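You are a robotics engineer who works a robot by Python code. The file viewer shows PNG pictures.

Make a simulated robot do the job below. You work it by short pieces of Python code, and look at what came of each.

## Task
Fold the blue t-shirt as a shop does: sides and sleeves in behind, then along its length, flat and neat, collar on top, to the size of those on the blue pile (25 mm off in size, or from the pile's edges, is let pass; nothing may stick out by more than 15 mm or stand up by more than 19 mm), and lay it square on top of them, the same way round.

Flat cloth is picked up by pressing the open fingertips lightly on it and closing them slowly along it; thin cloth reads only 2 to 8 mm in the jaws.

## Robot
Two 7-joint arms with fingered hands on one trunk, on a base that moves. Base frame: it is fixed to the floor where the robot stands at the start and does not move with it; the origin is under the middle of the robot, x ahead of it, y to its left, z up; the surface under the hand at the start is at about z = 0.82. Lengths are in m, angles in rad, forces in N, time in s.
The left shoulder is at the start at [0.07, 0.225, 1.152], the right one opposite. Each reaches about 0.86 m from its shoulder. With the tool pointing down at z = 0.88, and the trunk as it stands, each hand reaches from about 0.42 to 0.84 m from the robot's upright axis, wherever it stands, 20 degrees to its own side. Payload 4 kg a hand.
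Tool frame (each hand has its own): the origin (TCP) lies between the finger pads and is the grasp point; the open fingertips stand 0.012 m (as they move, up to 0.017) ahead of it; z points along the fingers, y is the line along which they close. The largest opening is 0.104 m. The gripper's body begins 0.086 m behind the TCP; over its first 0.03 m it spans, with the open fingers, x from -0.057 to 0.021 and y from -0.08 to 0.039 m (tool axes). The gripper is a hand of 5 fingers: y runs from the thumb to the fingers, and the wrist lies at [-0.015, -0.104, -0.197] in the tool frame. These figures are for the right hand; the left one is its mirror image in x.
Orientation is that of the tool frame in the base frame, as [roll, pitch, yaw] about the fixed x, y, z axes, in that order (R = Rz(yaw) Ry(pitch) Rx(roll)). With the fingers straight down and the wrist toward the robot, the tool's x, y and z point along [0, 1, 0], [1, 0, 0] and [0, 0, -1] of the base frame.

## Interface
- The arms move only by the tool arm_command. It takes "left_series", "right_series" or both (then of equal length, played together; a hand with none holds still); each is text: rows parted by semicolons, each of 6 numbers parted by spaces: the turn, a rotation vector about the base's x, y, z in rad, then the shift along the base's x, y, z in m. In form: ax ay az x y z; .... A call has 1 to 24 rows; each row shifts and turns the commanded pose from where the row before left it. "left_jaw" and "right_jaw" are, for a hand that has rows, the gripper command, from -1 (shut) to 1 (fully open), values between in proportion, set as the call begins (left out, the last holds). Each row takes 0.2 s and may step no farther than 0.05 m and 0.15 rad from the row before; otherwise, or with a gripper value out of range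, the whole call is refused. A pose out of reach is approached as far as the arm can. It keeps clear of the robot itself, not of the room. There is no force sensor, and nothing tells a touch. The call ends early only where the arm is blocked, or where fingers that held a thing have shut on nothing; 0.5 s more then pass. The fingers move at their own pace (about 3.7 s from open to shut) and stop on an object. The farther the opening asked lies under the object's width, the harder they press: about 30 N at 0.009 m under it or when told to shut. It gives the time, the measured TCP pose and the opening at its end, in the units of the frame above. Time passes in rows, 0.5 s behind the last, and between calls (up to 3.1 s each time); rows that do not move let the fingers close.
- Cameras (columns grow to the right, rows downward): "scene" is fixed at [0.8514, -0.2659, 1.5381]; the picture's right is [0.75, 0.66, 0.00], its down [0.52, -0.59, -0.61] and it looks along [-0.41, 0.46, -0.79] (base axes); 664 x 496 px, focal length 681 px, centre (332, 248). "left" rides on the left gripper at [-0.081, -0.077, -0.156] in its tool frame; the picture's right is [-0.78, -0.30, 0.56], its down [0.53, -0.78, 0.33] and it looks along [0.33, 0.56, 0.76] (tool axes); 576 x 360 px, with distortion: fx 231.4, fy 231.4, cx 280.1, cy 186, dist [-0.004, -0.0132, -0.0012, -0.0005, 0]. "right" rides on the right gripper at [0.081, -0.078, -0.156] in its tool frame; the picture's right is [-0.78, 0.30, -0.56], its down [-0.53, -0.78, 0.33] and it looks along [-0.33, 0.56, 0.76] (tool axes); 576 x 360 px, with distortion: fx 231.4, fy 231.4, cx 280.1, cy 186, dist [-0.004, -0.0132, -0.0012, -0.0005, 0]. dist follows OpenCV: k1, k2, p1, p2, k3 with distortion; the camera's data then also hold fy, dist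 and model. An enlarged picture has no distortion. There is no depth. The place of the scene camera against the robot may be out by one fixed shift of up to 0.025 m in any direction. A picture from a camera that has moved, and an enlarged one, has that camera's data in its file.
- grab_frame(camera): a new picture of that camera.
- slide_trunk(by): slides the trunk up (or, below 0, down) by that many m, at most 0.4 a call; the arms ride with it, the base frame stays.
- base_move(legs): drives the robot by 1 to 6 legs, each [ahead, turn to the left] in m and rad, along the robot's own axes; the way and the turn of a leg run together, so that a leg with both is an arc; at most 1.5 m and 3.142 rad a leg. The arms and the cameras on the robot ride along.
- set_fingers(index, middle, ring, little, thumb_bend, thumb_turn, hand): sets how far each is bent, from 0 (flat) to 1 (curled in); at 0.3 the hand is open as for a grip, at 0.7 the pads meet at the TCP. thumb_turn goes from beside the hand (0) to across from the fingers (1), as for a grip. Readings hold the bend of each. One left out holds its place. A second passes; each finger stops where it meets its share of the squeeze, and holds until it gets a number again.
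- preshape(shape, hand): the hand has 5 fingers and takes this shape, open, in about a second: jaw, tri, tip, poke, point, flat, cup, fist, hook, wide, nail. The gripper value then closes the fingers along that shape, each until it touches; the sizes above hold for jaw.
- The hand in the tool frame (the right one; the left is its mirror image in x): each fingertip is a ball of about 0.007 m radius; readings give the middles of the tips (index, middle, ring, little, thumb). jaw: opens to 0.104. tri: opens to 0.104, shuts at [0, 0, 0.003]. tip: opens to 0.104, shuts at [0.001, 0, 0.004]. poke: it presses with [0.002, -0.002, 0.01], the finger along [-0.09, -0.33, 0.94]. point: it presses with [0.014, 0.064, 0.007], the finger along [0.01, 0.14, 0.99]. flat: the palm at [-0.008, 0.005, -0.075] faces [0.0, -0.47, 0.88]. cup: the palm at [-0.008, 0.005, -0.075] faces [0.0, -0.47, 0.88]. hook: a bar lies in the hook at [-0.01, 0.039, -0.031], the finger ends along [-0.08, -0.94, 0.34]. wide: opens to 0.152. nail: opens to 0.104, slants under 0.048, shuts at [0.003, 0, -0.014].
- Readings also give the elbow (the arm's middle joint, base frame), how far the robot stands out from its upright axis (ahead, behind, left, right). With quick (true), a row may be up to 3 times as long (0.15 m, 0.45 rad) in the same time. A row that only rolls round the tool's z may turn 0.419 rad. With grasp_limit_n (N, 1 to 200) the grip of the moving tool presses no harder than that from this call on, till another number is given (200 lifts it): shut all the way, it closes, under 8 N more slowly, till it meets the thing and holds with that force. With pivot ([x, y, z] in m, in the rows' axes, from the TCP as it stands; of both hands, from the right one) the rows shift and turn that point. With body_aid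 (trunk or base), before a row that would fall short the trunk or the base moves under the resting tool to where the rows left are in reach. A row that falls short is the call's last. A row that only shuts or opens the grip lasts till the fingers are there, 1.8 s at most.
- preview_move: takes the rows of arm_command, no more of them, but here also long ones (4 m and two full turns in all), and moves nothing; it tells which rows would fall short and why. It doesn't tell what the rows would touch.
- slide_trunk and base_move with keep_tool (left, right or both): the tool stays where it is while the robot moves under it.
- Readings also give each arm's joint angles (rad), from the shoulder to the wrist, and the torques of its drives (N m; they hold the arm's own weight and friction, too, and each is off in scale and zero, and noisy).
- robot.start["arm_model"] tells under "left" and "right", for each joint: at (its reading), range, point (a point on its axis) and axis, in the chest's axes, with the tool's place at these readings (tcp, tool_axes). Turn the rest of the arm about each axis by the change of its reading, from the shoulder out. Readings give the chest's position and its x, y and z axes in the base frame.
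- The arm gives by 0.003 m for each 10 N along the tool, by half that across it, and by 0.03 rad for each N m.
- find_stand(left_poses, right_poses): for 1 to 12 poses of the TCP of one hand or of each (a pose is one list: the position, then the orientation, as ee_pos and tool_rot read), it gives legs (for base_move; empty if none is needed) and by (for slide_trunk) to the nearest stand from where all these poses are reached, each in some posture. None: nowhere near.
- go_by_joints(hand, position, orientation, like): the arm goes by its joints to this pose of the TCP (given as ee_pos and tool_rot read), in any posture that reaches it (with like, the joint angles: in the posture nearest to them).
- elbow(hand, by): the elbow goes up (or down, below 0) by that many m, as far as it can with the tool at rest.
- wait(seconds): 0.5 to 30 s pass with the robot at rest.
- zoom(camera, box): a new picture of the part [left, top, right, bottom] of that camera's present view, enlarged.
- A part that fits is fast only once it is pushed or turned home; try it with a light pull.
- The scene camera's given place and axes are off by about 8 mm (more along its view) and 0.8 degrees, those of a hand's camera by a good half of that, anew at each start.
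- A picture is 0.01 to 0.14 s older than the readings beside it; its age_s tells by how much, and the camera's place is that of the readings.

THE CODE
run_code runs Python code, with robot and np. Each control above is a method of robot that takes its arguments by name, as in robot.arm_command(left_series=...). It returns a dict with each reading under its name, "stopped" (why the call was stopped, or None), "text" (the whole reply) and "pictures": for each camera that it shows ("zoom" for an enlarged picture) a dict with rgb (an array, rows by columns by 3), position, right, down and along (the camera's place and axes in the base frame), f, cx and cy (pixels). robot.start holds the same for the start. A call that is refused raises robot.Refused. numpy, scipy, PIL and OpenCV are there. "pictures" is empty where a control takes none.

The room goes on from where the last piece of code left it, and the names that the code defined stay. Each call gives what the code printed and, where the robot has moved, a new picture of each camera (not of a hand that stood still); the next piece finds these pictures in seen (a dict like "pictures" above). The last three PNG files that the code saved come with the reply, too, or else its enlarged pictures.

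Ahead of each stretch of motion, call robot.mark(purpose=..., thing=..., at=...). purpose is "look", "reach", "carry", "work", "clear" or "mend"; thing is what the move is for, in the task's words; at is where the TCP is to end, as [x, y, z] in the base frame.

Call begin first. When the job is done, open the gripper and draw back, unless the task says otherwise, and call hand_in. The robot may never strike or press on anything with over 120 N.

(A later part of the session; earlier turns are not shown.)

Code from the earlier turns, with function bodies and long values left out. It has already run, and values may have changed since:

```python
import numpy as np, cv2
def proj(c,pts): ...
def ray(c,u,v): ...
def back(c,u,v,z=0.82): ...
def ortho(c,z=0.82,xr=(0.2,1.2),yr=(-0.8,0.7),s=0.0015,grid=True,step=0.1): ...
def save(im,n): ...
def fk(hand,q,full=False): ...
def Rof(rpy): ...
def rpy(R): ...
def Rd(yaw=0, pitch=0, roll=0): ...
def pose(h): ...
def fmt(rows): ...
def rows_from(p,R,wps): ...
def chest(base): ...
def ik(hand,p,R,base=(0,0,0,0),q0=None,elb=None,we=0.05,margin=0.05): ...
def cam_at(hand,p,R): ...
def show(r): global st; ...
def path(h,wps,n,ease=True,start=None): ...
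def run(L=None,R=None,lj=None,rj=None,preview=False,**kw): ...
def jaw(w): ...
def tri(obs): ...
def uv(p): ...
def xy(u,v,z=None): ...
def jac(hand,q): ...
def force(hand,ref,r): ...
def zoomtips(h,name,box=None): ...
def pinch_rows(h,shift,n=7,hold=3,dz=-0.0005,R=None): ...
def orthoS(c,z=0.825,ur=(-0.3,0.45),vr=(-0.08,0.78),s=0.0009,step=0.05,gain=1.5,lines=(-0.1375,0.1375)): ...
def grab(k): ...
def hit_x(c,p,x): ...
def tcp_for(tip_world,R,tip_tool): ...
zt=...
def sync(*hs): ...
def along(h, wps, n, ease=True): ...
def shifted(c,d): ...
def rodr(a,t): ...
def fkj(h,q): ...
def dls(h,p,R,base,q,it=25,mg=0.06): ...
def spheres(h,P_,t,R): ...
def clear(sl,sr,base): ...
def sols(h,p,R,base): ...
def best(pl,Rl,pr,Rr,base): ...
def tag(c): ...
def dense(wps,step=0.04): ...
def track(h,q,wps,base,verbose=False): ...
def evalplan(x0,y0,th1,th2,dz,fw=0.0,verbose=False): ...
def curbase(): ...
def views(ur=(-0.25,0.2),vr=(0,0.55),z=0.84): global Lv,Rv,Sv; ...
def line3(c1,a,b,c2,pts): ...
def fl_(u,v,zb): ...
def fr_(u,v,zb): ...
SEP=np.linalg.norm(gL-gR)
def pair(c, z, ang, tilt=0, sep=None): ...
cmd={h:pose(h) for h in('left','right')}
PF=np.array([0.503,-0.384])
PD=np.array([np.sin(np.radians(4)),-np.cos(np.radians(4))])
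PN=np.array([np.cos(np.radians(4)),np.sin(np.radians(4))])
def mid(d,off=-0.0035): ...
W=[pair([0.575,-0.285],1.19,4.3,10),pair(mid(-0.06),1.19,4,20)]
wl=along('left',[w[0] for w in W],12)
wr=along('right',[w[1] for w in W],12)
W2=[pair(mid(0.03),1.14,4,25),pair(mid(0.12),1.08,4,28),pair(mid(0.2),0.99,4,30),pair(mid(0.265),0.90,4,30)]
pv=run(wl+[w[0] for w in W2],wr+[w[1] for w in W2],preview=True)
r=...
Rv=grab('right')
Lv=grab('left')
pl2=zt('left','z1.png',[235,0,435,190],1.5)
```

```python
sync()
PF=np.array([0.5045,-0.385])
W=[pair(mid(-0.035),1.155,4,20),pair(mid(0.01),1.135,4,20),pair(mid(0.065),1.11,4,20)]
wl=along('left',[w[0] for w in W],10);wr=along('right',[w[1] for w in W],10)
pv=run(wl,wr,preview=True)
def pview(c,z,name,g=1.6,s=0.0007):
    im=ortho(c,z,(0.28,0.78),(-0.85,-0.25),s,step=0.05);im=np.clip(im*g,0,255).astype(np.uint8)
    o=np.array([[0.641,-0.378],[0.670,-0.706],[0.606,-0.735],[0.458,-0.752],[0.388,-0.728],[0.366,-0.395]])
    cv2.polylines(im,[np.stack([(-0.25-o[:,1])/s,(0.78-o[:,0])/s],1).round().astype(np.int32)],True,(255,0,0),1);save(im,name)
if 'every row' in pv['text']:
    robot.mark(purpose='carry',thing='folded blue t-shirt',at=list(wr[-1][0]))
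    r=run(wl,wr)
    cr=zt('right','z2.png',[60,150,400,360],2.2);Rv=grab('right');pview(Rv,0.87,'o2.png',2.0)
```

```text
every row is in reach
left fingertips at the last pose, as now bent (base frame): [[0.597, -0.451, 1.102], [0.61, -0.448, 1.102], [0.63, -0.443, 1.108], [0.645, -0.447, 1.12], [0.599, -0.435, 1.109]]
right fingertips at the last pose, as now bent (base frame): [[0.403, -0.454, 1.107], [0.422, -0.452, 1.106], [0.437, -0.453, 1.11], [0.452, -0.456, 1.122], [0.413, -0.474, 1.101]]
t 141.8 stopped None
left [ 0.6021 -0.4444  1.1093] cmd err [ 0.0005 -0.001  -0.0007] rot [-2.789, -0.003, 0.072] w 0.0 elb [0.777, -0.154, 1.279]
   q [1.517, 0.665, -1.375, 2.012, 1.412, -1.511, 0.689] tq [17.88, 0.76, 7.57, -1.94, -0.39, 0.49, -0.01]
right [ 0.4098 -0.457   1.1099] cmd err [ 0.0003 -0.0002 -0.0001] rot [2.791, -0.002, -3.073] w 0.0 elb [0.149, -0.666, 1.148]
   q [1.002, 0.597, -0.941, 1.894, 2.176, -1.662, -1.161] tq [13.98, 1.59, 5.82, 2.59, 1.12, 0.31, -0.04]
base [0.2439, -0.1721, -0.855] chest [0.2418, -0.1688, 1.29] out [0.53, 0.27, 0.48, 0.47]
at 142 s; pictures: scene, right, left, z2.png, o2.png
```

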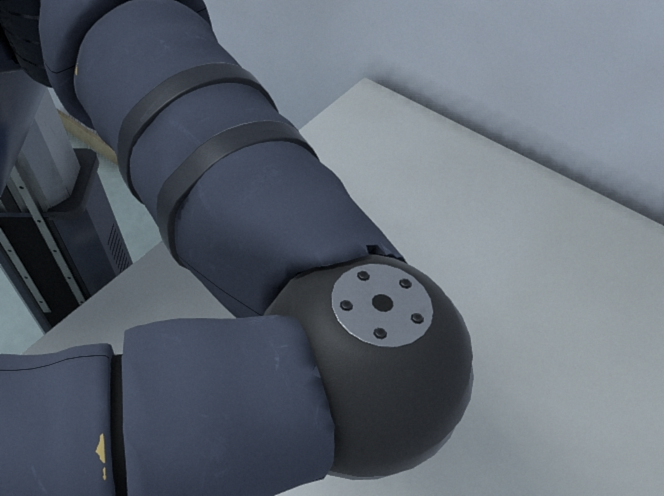

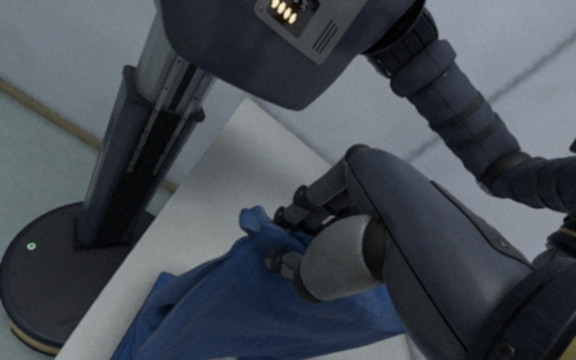

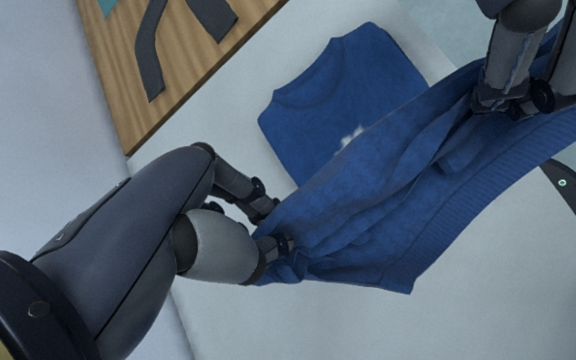

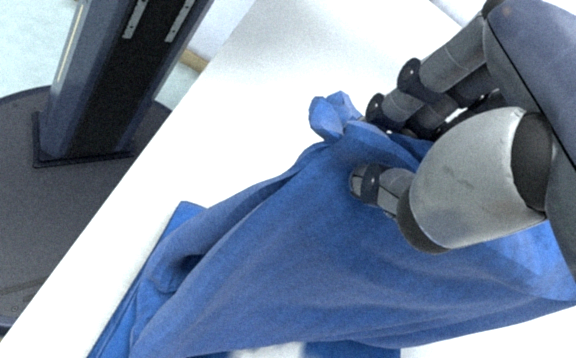

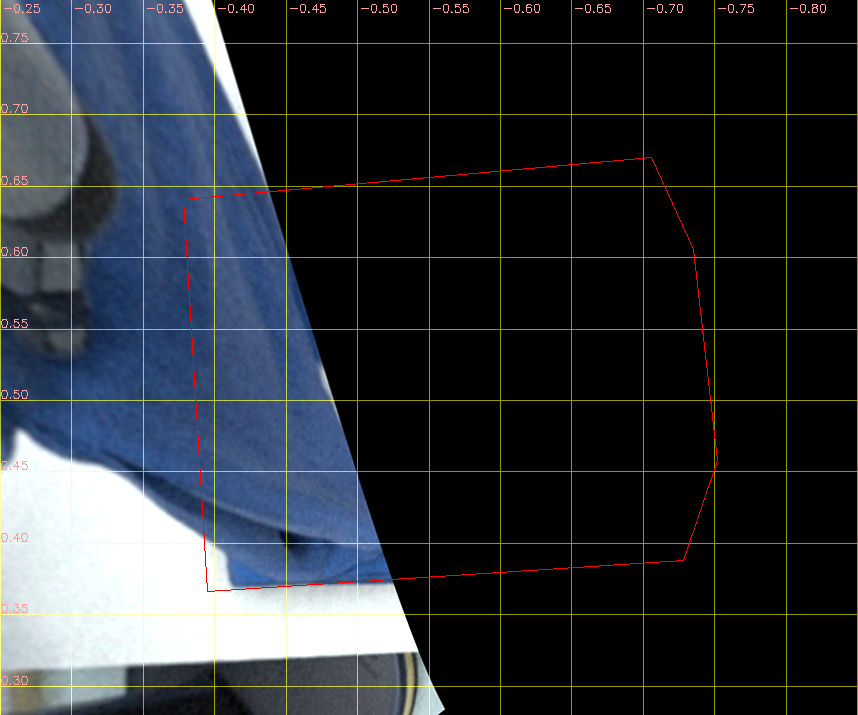

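```python
sync()
W=[pair(mid(0.045),1.145,4,17),pair(mid(-0.01),1.15,4,14),pair(mid(-0.045),1.14,4,12),pair(mid(-0.045),1.11,4,12)]
wl=along('left',[w[0] for w in W],14);wr=along('right',[w[1] for w in W],14)
pv=run(wl,wr,preview=True)
if 'every row' in pv['text']:
    robot.mark(purpose='mend',thing='folded blue t-shirt',at=list(wr[-1][0]))
    r=run(wl,wr)
    cr=zt('right','z2.png',[60,150,400,360],2.2);Rv=grab('right');pview(Rv,0.87,'o2.png',2.0)
```

```text
every row is in reach
left fingertips at the last pose, as now bent (base frame): [[0.588, -0.341, 1.103], [0.602, -0.338, 1.104], [0.622, -0.332, 1.109], [0.636, -0.335, 1.121], [0.59, -0.324, 1.109]]
right fingertips at the last pose, as now bent (base frame): [[0.395, -0.345, 1.107], [0.414, -0.343, 1.106], [0.429, -0.343, 1.11], [0.444, -0.345, 1.122], [0.405, -0.365, 1.103]]
t 148.6 stopped None
left [ 0.5939 -0.3336  1.11  ] cmd err [0. 0. 0.] rot [-2.93, 0.003, 0.074] w 0.0 elb [0.783, -0.022, 1.276]
   q [1.463, 1.065, -1.3, 2.468, 1.381, -1.403, 0.764] tq [12.05, 1.17, 6.02, -2.46, -0.47, 0.61, -0.06]
right [ 0.4019 -0.347   1.1103] cmd err [0.0001 0.0001 0.0003] rot [2.929, 0.002, -3.069] w 0.0 elb [0.201, -0.657, 1.15]
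   q [1.063, 0.449, -1.077, 2.183, 1.974, -1.452, -0.817] tq [12.82, 0.24, 5.67, 1.87, 0.83, 0.56, -0.02]
base [0.2439, -0.1721, -0.855] chest [0.2418, -0.1688, 1.2898] out [0.42, 0.27, 0.57, 0.42]
at 149 s; pictures: scene, right, left, z2.png, o2.png
```

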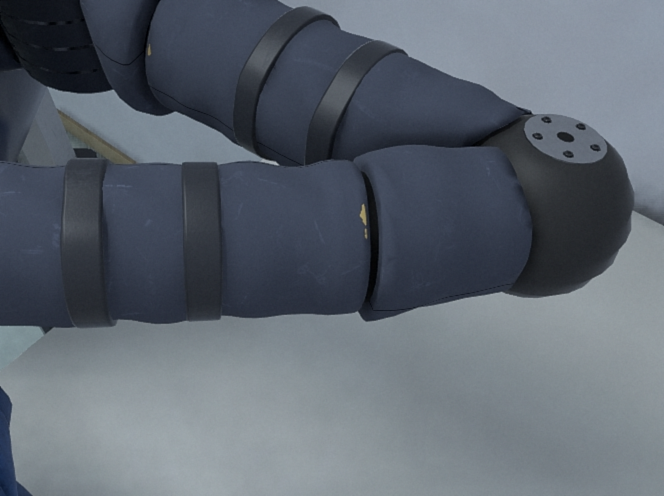

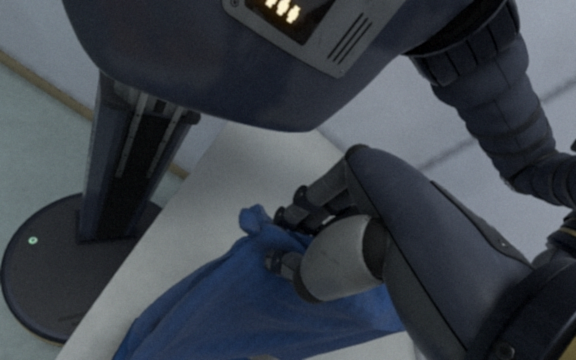

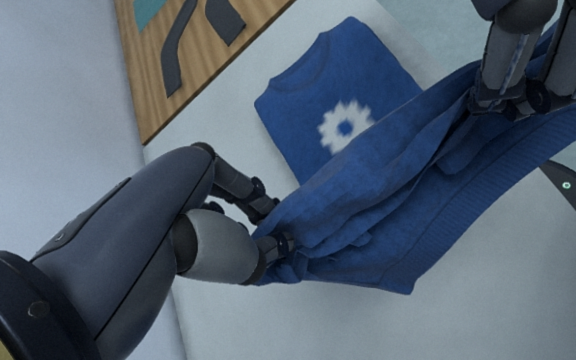

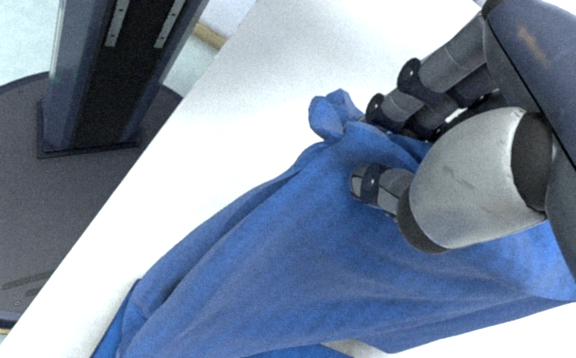

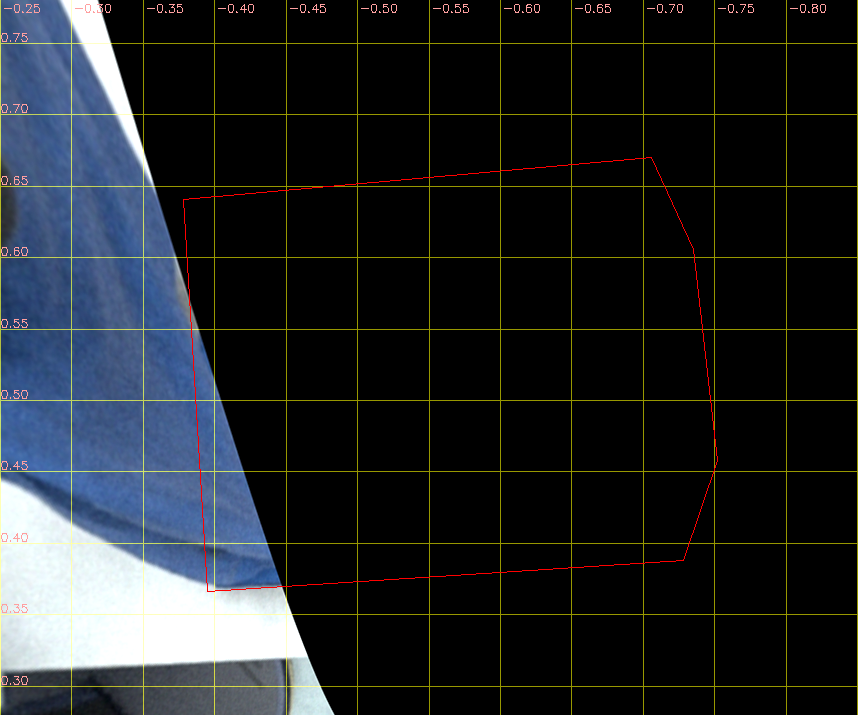

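```python
sync()
def pairF(f,z,ang,tilt):
    n=np.array([np.cos(np.radians(ang)),np.sin(np.radians(ang))]);return pair(np.array(f)-n*SEP/2,z,ang,tilt)
W=[pairF([0.595,-0.336],1.14,1,14),pairF([0.598,-0.336],1.14,-9,16),pairF([0.598,-0.336],1.108,-9,16)]
wl=along('left',[w[0] for w in W],10);wr=along('right',[w[1] for w in W],10)
print(wr[-1][0])
pv=run(wl,wr,preview=True)
if 'every row' in pv['text']:
    robot.mark(purpose='mend',thing='folded blue t-shirt',at=list(wr[-1][0]))
    r=run(wl,wr)
    cr=zt('right','z2.png',[60,200,400,360],2.2);Rv=grab('right');pview(Rv,0.87,'o2.png',2.0)
```

```text
[ 0.4079 -0.3059  1.108 ]
every row is in reach
left fingertips at the last pose, as now bent (base frame): [[0.591, -0.341, 1.101], [0.605, -0.341, 1.102], [0.626, -0.341, 1.107], [0.639, -0.348, 1.119], [0.597, -0.326, 1.108]]
right fingertips at the last pose, as now bent (base frame): [[0.402, -0.302, 1.105], [0.421, -0.305, 1.104], [0.435, -0.308, 1.108], [0.449, -0.314, 1.12], [0.407, -0.324, 1.1]]
t 151.7 stopped None
left [ 0.5976 -0.336   1.1082] cmd err [-0.0004  0.      0.0002] rot [-2.862, 0.002, -0.158] w 0.0 elb [0.785, -0.035, 1.273]
   q [1.445, 1.025, -1.286, 2.381, 1.487, -1.414, 0.476] tq [13.59, 2.28, 6.58, -2.14, -0.25, 0.6, 0.02]
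right [ 0.408  -0.3062  1.107 ] cmd err [ 0.0001 -0.0003 -0.001 ] rot [2.862, 0.0, 2.981] w 0.0 elb [0.191, -0.654, 1.139]
   q [1.018, 0.466, -1.124, 2.313, 1.792, -1.225, -0.564] tq [11.6, 0.44, 5.24, 2.37, 0.58, 0.82, -0.04]
base [0.2439, -0.1722, -0.855] chest [0.2419, -0.1691, 1.291] out [0.44, 0.27, 0.56, 0.43]
at 152 s; pictures: scene, right, left, z2.png, o2.png
```

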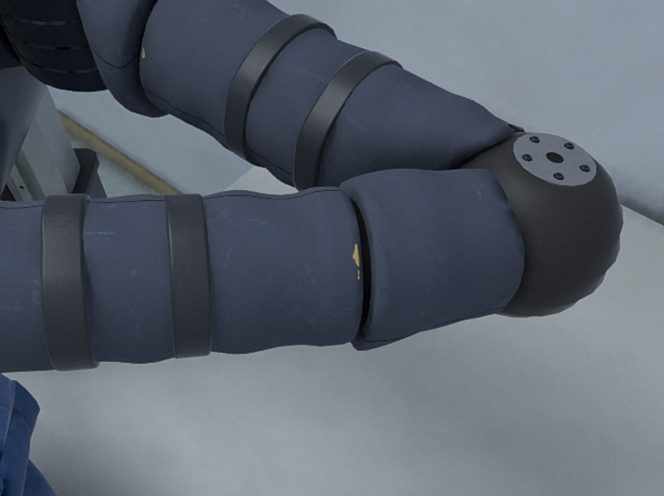

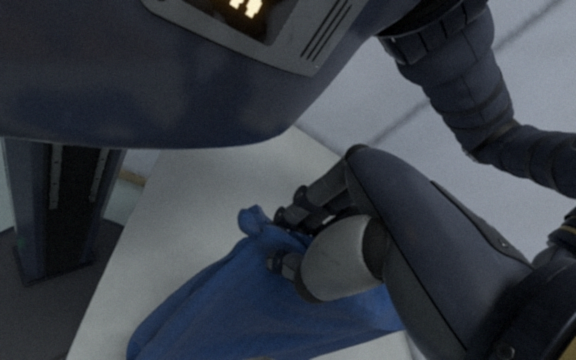

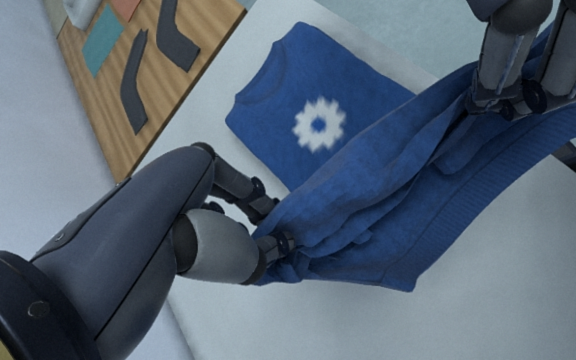

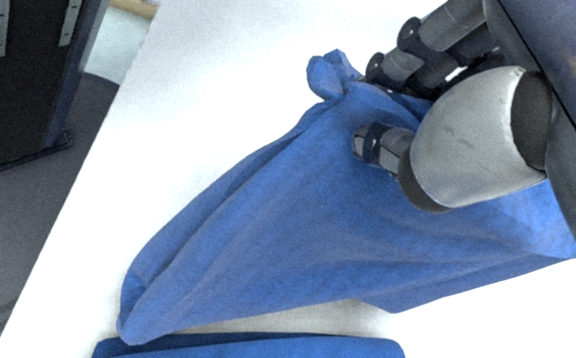

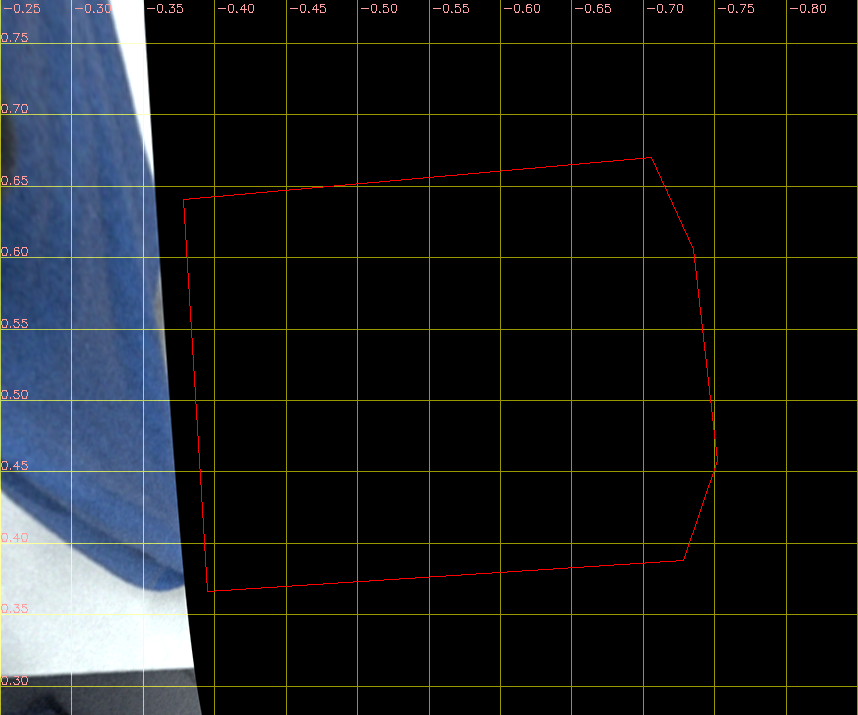

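```python
for z in(0.84,0.86,0.88):print(z,back(cr,130,342,z),back(cr,355,300,z),back(cr,395,312,z))
print('pile',back(cr,100,345,0.84),back(cr,397,342,0.85))
sync()
W=[pair(mid(-0.025,-0.002),1.115,-6,16),pair(mid(0.02,-0.003),1.118,-2,16),pair(mid(0.07),1.105,2,16),pair(mid(0.12),1.075,4,16)]
wl=along('left',[w[0] for w in W],14);wr=along('right',[w[1] for w in W],14)
pv=run(wl,wr,preview=True)
if 'every row' in pv['text']:
    robot.mark(purpose='carry',thing='folded blue t-shirt',at=list(wr[-1][0]))
    r=run(wl,wr)
    cr=zt('right','z2.png',[60,200,400,360],2.2);pview(cr,0.87,'o2.png',2.0)
```

```text
0.84 [ 0.3911 -0.3947  0.84  ] [ 0.5908 -0.3552  0.84  ] [ 0.6446 -0.3618  0.84  ]
0.86 [ 0.387  -0.3955  0.86  ] [ 0.5765 -0.358   0.86  ] [ 0.6277 -0.3642  0.86  ]
0.88 [ 0.3829 -0.3962  0.88  ] [ 0.5623 -0.3607  0.88  ] [ 0.6107 -0.3666  0.88  ]
pile [ 0.3725 -0.3969  0.84  ] [ 0.6379 -0.3871  0.85  ]
every row is in reach
left fingertips at the last pose, as now bent (base frame): [[0.6, -0.505, 1.068], [0.614, -0.502, 1.068], [0.634, -0.496, 1.074], [0.648, -0.5, 1.086], [0.602, -0.489, 1.075]]
right fingertips at the last pose, as now bent (base frame): [[0.407, -0.509, 1.073], [0.426, -0.507, 1.072], [0.441, -0.507, 1.076], [0.455, -0.51, 1.088], [0.417, -0.528, 1.068]]
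t 156.4 stopped None
left [ 0.6059 -0.4984  1.0747] cmd err [ 0.0005 -0.0002 -0.0003] rot [-2.861, -0.002, 0.071] w 0.0 elb [0.767, -0.182, 1.257]
   q [1.433, 0.571, -1.401, 1.876, 1.269, -1.403, 0.648] tq [19.7, 0.6, 8.04, -0.63, -0.34, 0.39, -0.01]
right [ 0.413  -0.5112  1.0751] cmd err [-0.0004  0.0005  0.0001] rot [2.862, 0.0, -3.072] w 0.0 elb [0.139, -0.669, 1.153]
   q [1.002, 0.63, -0.972, 1.759, 2.1, -1.742, -1.33] tq [14.97, 1.58, 6.1, 3.06, 0.99, 0.1, 0.01]
base [0.2439, -0.1721, -0.855] chest [0.2419, -0.1688, 1.2926] out [0.57, 0.27, 0.45, 0.48]
at 156 s; pictures: scene, right, left, z2.png, o2.png
```

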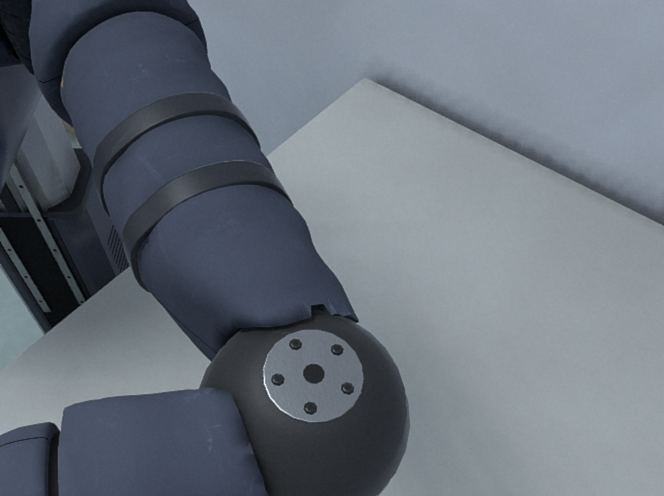

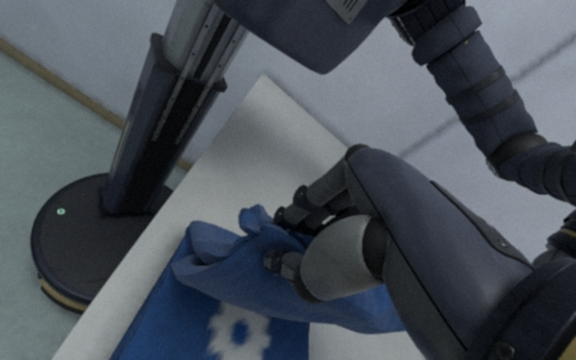

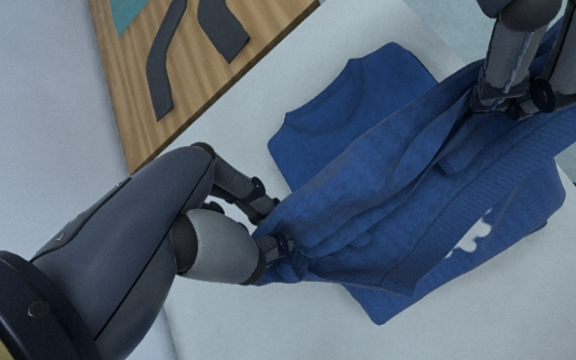

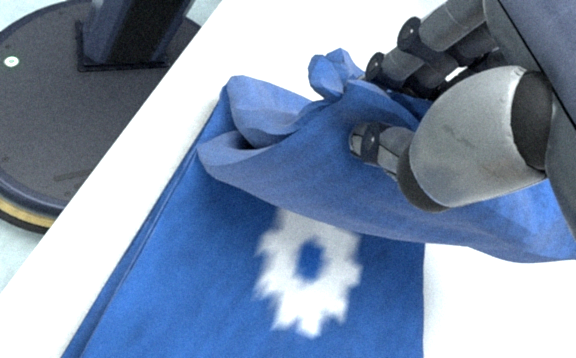

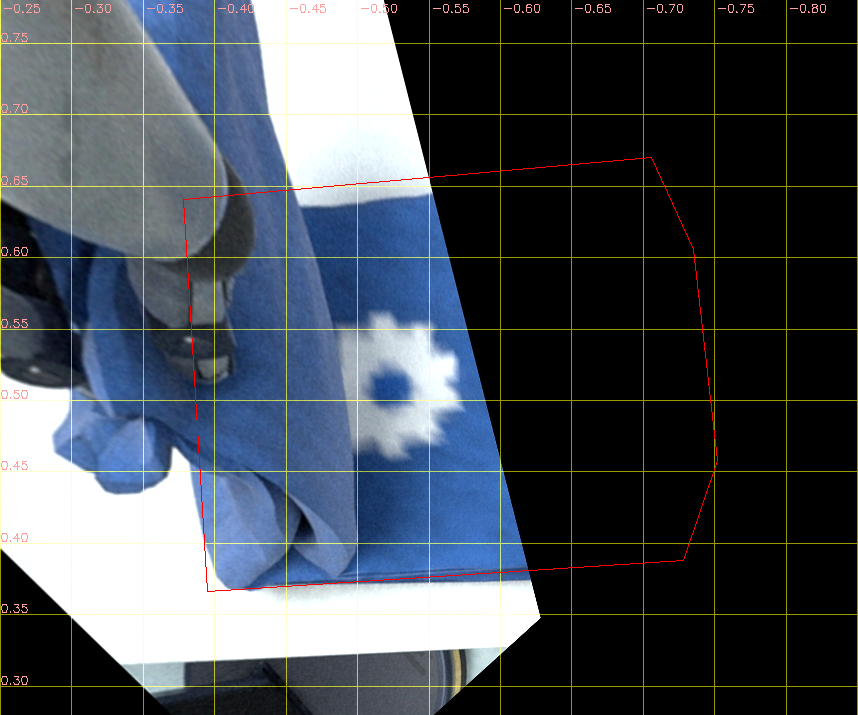

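```python
Lv=grab('left');cl=zt('left','z1.png',[330,140,576,345],1.8);pview(Lv,0.875,'o1.png',1.5)
p,e=tri([(Lv,(567,196)),(cr,(236,78))]);print('near fold corner',p,e)
```

```text
near fold corner [ 0.3678 -0.4202  0.8944] [array([-6.3, -1.3]), array([-0.4, -5.6])]
at 157 s; pictures: z1.png, o1.png
```

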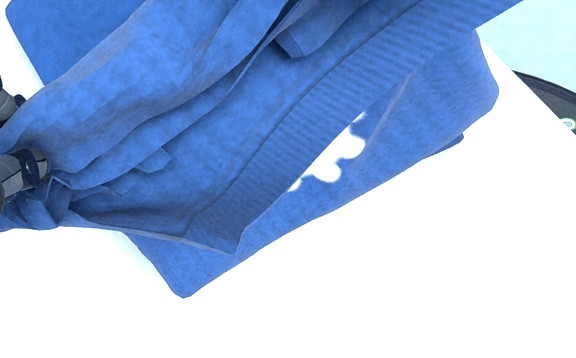

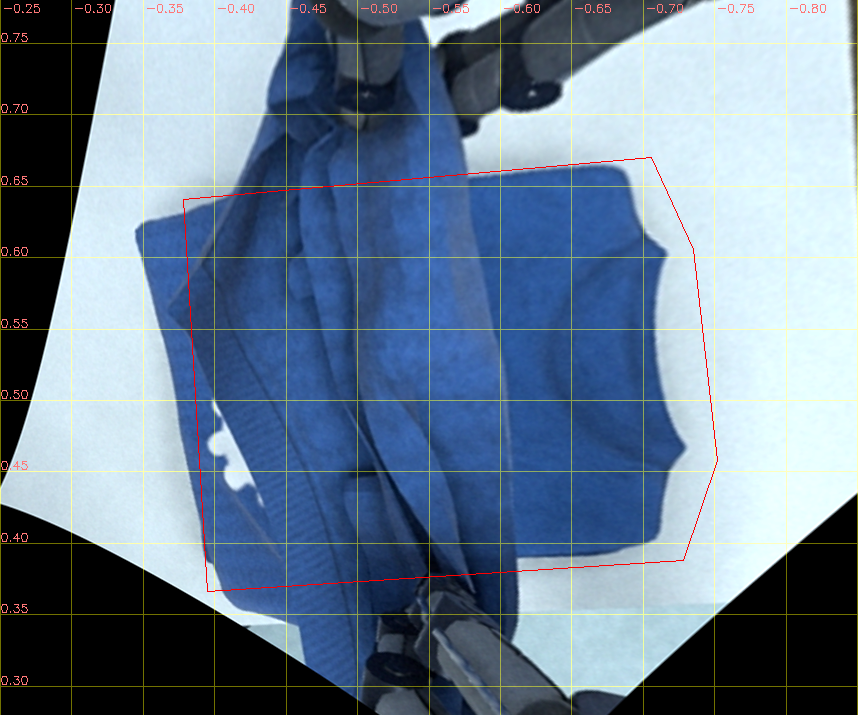

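```python
sync()
W=[pair(mid(0.17),1.03,4,20),pair(mid(0.215),0.975,4,25)]
wl=along('left',[w[0] for w in W],8);wr=along('right',[w[1] for w in W],8)
pv=run(wl,wr,preview=True)
if 'every row' in pv['text']:
    robot.mark(purpose='carry',thing='folded blue t-shirt',at=list(wr[-1][0]))
    r=run(wl,wr)
    Lv=grab('left');Rv=grab('right');cr=zt('right','z2.png',[120,130,410,330],2.2);pview(Lv,0.88,'o1.png',1.5);pview(Rv,0.88,'o2.png',2.0)
```

```text
every row is in reach
left fingertips at the last pose, as now bent (base frame): [[0.606, -0.598, 0.967], [0.62, -0.595, 0.968], [0.64, -0.59, 0.974], [0.654, -0.597, 0.985], [0.608, -0.583, 0.976]]
right fingertips at the last pose, as now bent (base frame): [[0.414, -0.603, 0.973], [0.433, -0.602, 0.972], [0.448, -0.602, 0.976], [0.462, -0.607, 0.988], [0.423, -0.622, 0.965]]
t 158.9 stopped None
left [ 0.6118 -0.5926  0.9752] cmd err [-0.0002  0.0004  0.0002] rot [-2.707, 0.002, 0.069] w 0.0 elb [0.705, -0.28, 1.219]
   q [1.346, 0.215, -1.506, 1.253, 1.276, -1.321, 0.4] tq [24.22, 0.21, 6.96, -0.24, -0.16, 0.44, 0.02]
right [ 0.4203 -0.6064  0.9753] cmd err [0.0003 0.     0.0003] rot [2.704, 0.0, -3.072] w 0.0 elb [0.164, -0.661, 1.141]
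   q [0.998, 0.55, -1.098, 1.152, 2.098, -1.904, -1.841] tq [16.66, 3.09, 5.36, 3.54, 0.96, -0.37, 0.02]
base [0.2439, -0.1721, -0.855] chest [0.2418, -0.1688, 1.2908] out [0.66, 0.27, 0.34, 0.46]
at 159 s; pictures: scene, right, left, z2.png, o1.png, o2.png
```

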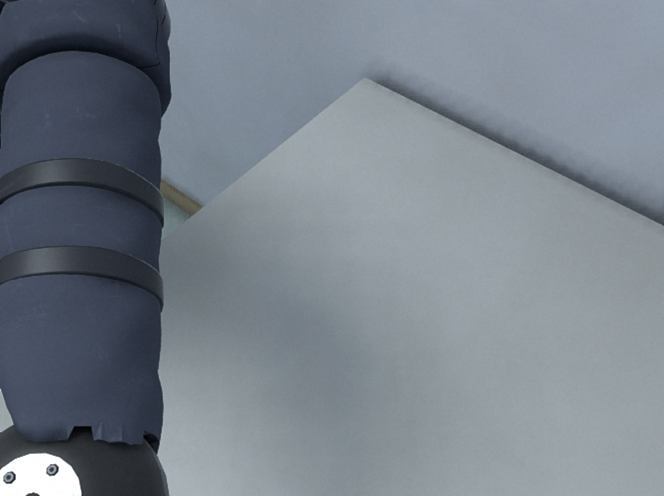

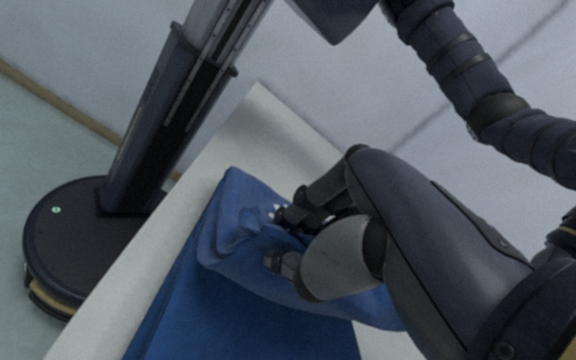

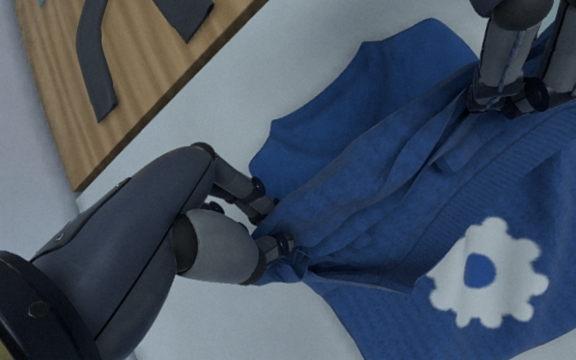

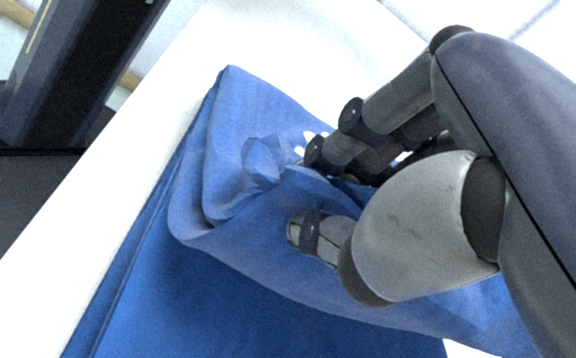

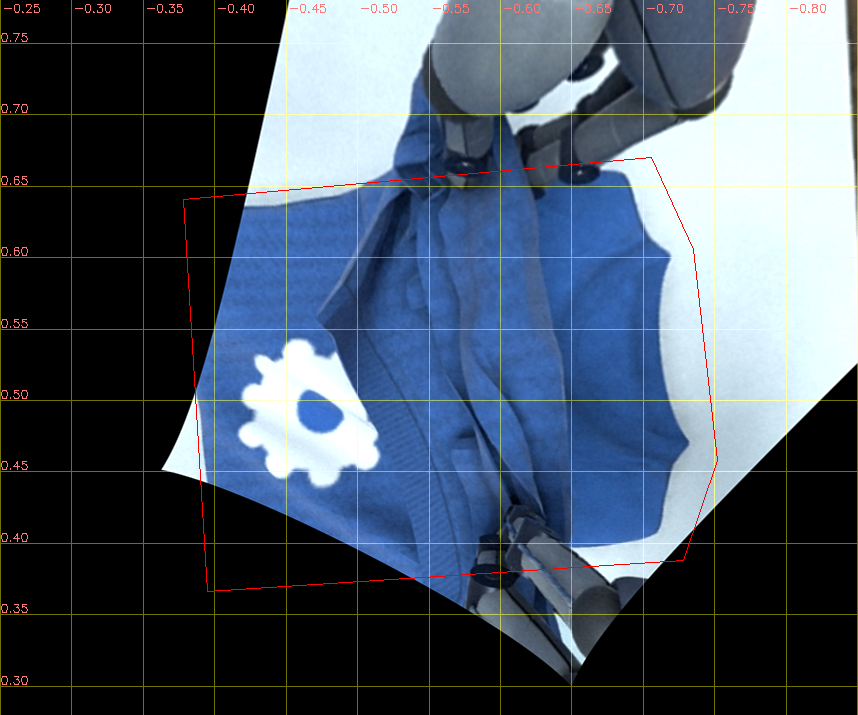

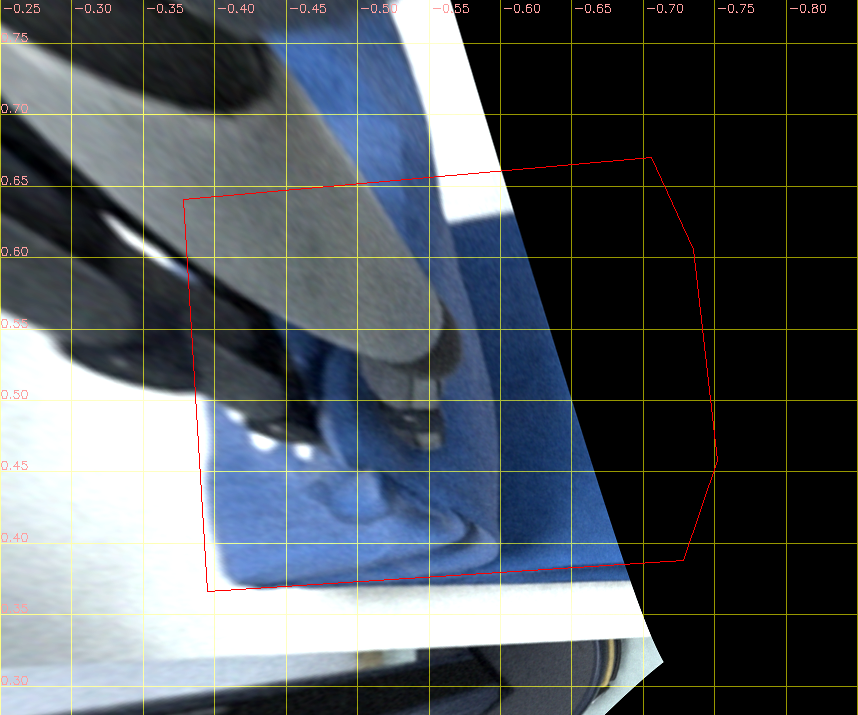

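```python
sync()
W=[pair(mid(0.252,-0.002),0.938,4,27),pair(mid(0.276,-0.001),0.903,4,28)]
wl=along('left',[w[0] for w in W],8);wr=along('right',[w[1] for w in W],8)
pv=run(wl,wr,preview=True)
if 'every row' in pv['text']:
    robot.mark(purpose='carry',thing='folded blue t-shirt',at=list(wr[-1][0]))
    r=run(wl,wr)
    Lv=grab('left');Rv=grab('right');cr=zt('right','z2.png',[160,110,420,310],2.2);pview(Lv,0.88,'o1.png',1.5);pview(Rv,0.88,'o2.png',2.0)
```

```text
right hand would fall short: row 8 (row 8: joint 6 at its end (1 is at the shoulder); short by 0.004 m and 0.0 rad; the last pose is in reach with the trunk moved by -0.05 m; with body_aid the robot looks for a place from which the rows are in reach)
left fingertips at the last pose, as now bent (base frame): [[0.613, -0.659, 0.895], [0.627, -0.656, 0.896], [0.647, -0.651, 0.902], [0.661, -0.658, 0.913], [0.615, -0.645, 0.905]]
right fingertips at the last pose, as now bent (base frame): [[0.42, -0.663, 0.902], [0.439, -0.661, 0.9], [0.454, -0.663, 0.904], [0.469, -0.668, 0.915], [0.43, -0.682, 0.892]]
at 159 s; pictures: scene
```

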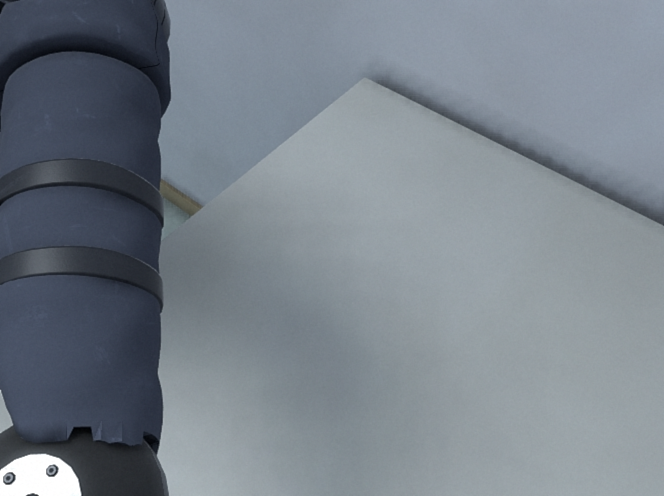

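```python
W=[pair(mid(0.252,-0.002),0.938,4,20),pair(mid(0.276,-0.001),0.901,4,12)]
wl=along('left',[w[0] for w in W],8);wr=along('right',[w[1] for w in W],8)
W2=[pair(mid(0.30,-0.001),0.905,4,-10),pair(mid(0.39,-0.001),0.905,4,-25)]
pv=run(wl+[w[0] for w in W2],wr+[w[1] for w in W2],preview=True)
if 'every row' in pv['text']:
    robot.mark(purpose='carry',thing='folded blue t-shirt',at=list(wr[-1][0]))
    r=run(wl,wr)
    Lv=grab('left');Rv=grab('right');cr=zt('right','z2.png',[160,110,420,310],2.2);pview(Lv,0.88,'o1.png',1.5);pview(Rv,0.88,'o2.png',2.0)
```

```text
every row is in reach
left fingertips at the last pose, as now bent (base frame): [[0.622, -0.777, 0.904], [0.635, -0.774, 0.903], [0.655, -0.766, 0.904], [0.669, -0.761, 0.917], [0.623, -0.761, 0.899]]
right fingertips at the last pose, as now bent (base frame): [[0.428, -0.78, 0.901], [0.447, -0.78, 0.899], [0.462, -0.778, 0.904], [0.476, -0.771, 0.916], [0.438, -0.799, 0.911]]
t 161.3 stopped None
left [ 0.6184 -0.6536  0.9018] cmd err [-0.0004  0.0001  0.0008] rot [-2.927, -0.003, 0.066] w 0.0 elb [0.678, -0.292, 1.179]
   q [1.225, 0.127, -1.541, 1.051, 1.129, -0.981, 0.349] tq [23.91, 0.73, 5.85, 0.46, -0.28, 0.74, 0.06]
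right [ 0.4265 -0.667   0.9024] cmd err [-0.0002  0.0001  0.0014] rot [2.929, 0.003, -3.072] w 0.0 elb [0.19, -0.655, 1.14]
   q [1.025, 0.475, -1.162, 0.909, 1.845, -1.834, -2.086] tq [16.8, 2.46, 4.66, 2.88, 0.56, -0.38, 0.0]
base [0.2439, -0.1721, -0.855] chest [0.2416, -0.1687, 1.2899] out [0.68, 0.27, 0.32, 0.43]
at 162 s; pictures: scene, right, left, z2.png, o1.png, o2.png
```

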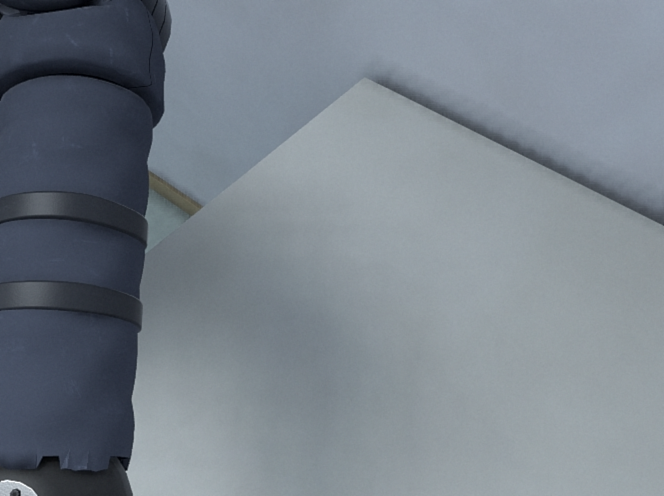

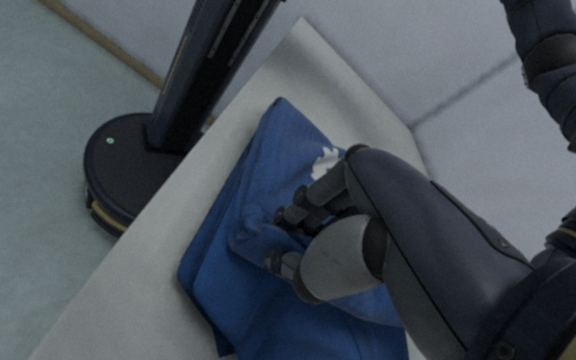

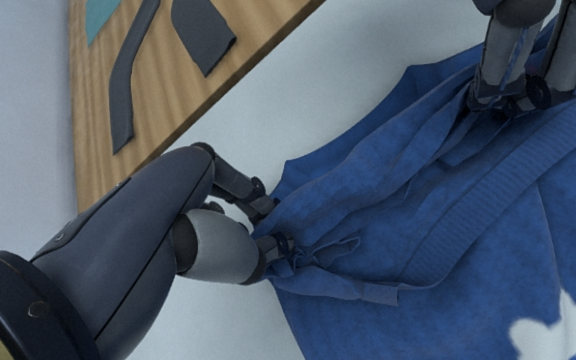

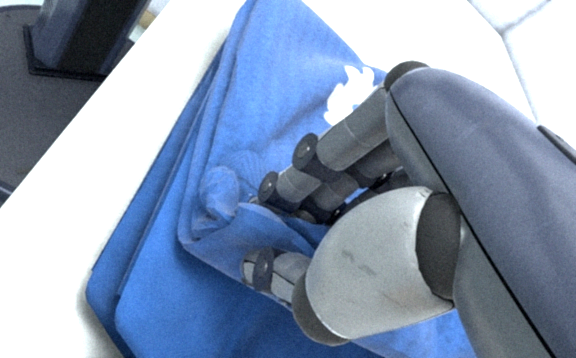

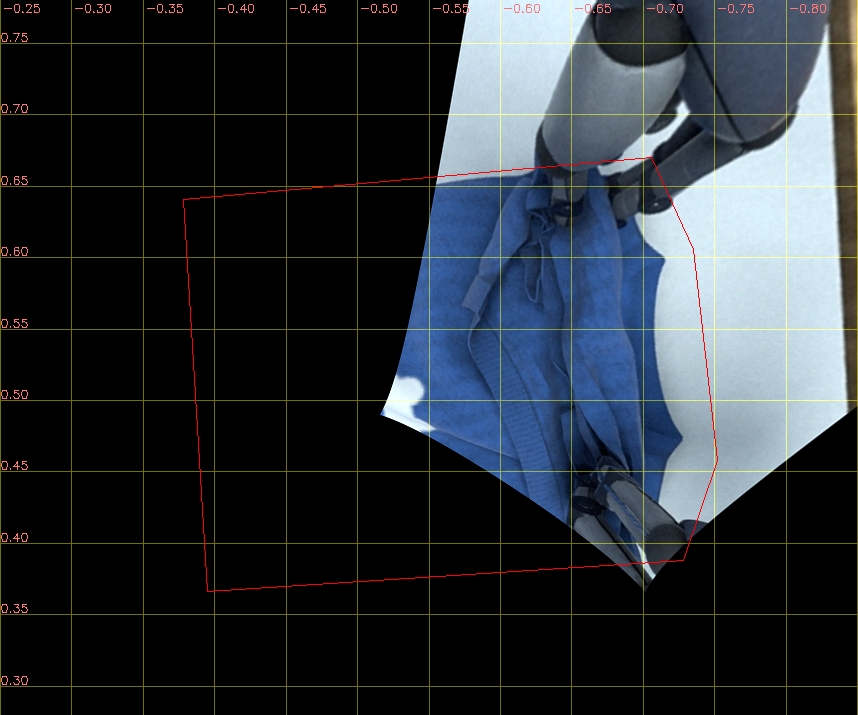

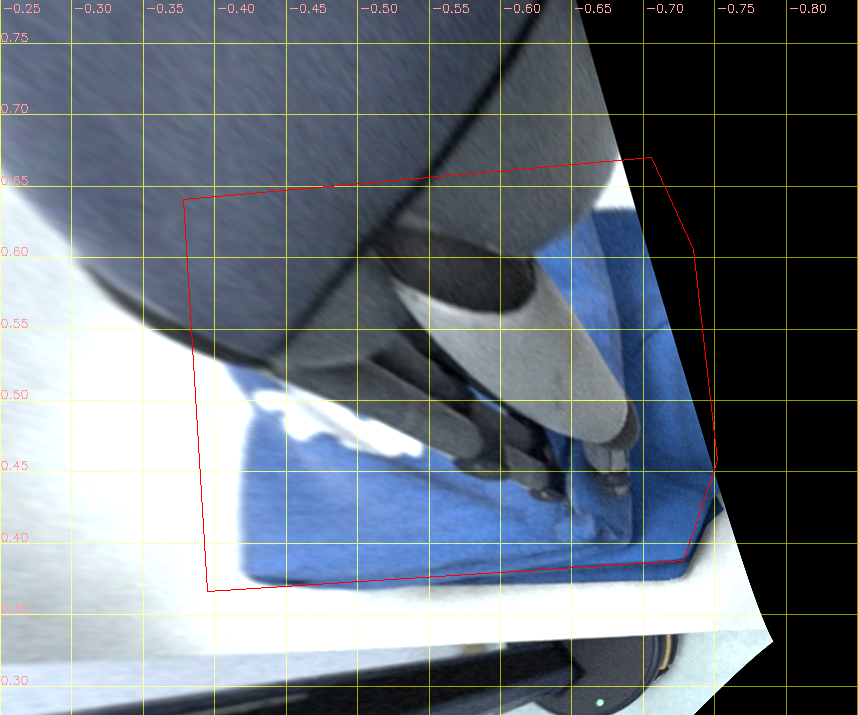

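```python
sync()
W=[pair(mid(0.282,-0.001),0.904,4,5),pair(mid(0.290,-0.001),0.912,4,-3),pair(mid(0.296,-0.001),0.935,4,-10)]
wl=along('left',[w[0] for w in W],12,ease=False);wr=along('right',[w[1] for w in W],12,ease=False)
pv=run(wl,wr,preview=True)
if 'every row' in pv['text']:
    robot.mark(purpose='clear',thing='folded blue t-shirt',at=list(wr[-1][0]))
    r=run(wl,wr,lj=jaw(0.06),rj=jaw(0.06))
    Lv=grab('left');Rv=grab('right');cl=zt('left','z1.png',[220,60,576,360],1.8);cr=zt('right','z2.png',[150,100,430,340],2.2);pview(Lv,0.885,'o1.png',1.5)
```

```text
every row is in reach
left fingertips at the last pose, as now bent (base frame): [[0.615, -0.683, 0.931], [0.629, -0.68, 0.931], [0.649, -0.672, 0.933], [0.662, -0.671, 0.947], [0.617, -0.666, 0.931]]
right fingertips at the last pose, as now bent (base frame): [[0.422, -0.687, 0.93], [0.441, -0.685, 0.929], [0.456, -0.685, 0.933], [0.47, -0.68, 0.946], [0.431, -0.706, 0.935]]
t 165.0 stopped None
left [ 0.6202 -0.6741  0.9344] cmd err [ 0.     -0.0005 -0.0006] rot [2.969, 0.0, 0.07] w 0.0594 elb [0.709, -0.241, 1.159]
   q [1.141, 0.304, -1.482, 1.351, 0.724, -0.717, 0.641] tq [21.63, 0.38, 7.31, 0.84, -0.29, 0.85, -0.08]
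right [ 0.4281 -0.6874  0.9341] cmd err [-0.     -0.0003 -0.0009] rot [-2.967, 0.003, -3.073] w 0.0594 elb [0.147, -0.675, 1.167]
   q [1.084, 0.63, -1.22, 1.342, 1.637, -1.651, -1.833] tq [16.11, 1.94, 6.16, 2.37, 0.71, -0.35, -0.1]
base [0.2439, -0.1721, -0.855] chest [0.2419, -0.1692, 1.2909] out [0.7, 0.27, 0.37, 0.48]
at 165 s; pictures: scene, right, left, z1.png, z2.png, o1.png
```

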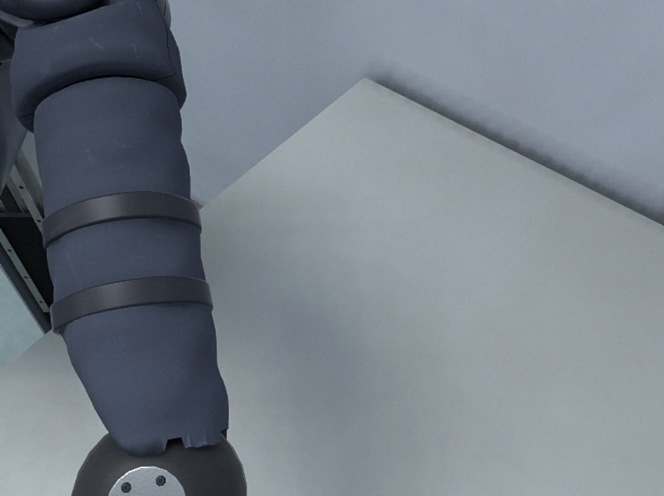

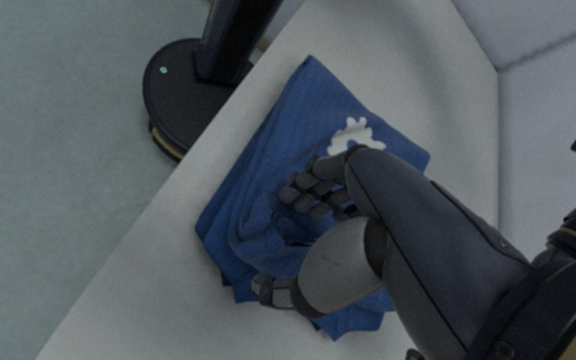

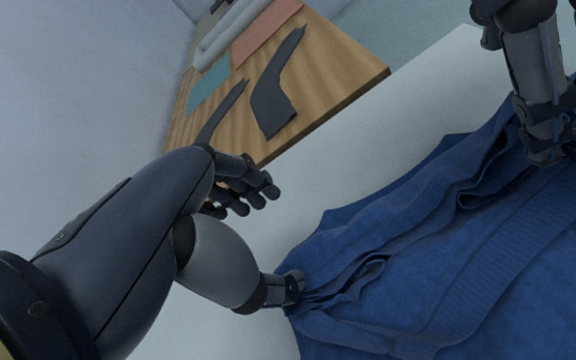

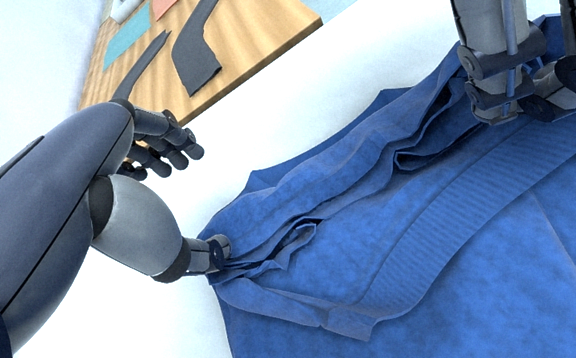

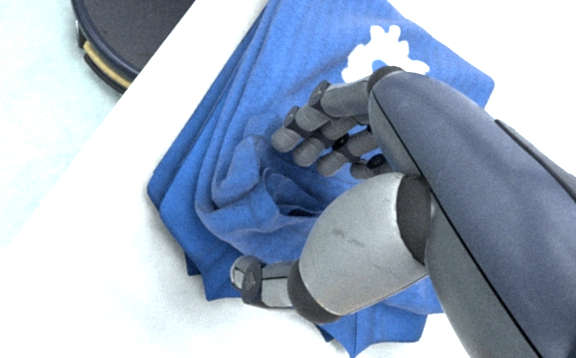

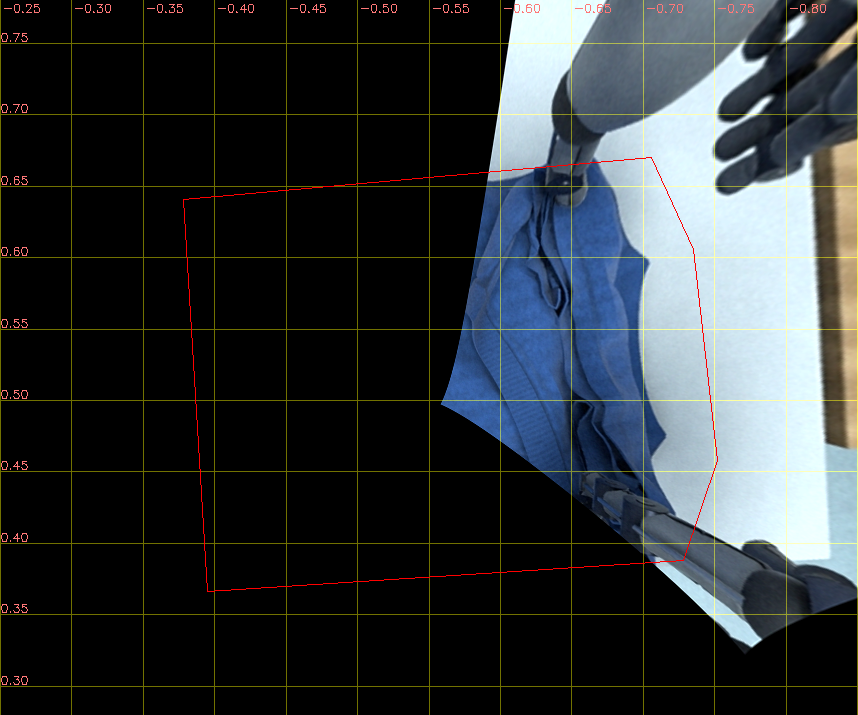

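```python
Ra=Rv;La=Lv
cf=zt('right','z2.png',[240,40,450,190],2.2);pview(Rv,0.875,'o2.png',2.0)
cn=zt('right','z3.png',[190,150,350,320],2.4)
print(Rv['position'],Lv['position'])
```

```text
[ 0.3498 -0.7423  1.1018] [ 0.5324 -0.5768  1.0748]
at 165 s; pictures: z2.png, o2.png, z3.png
```

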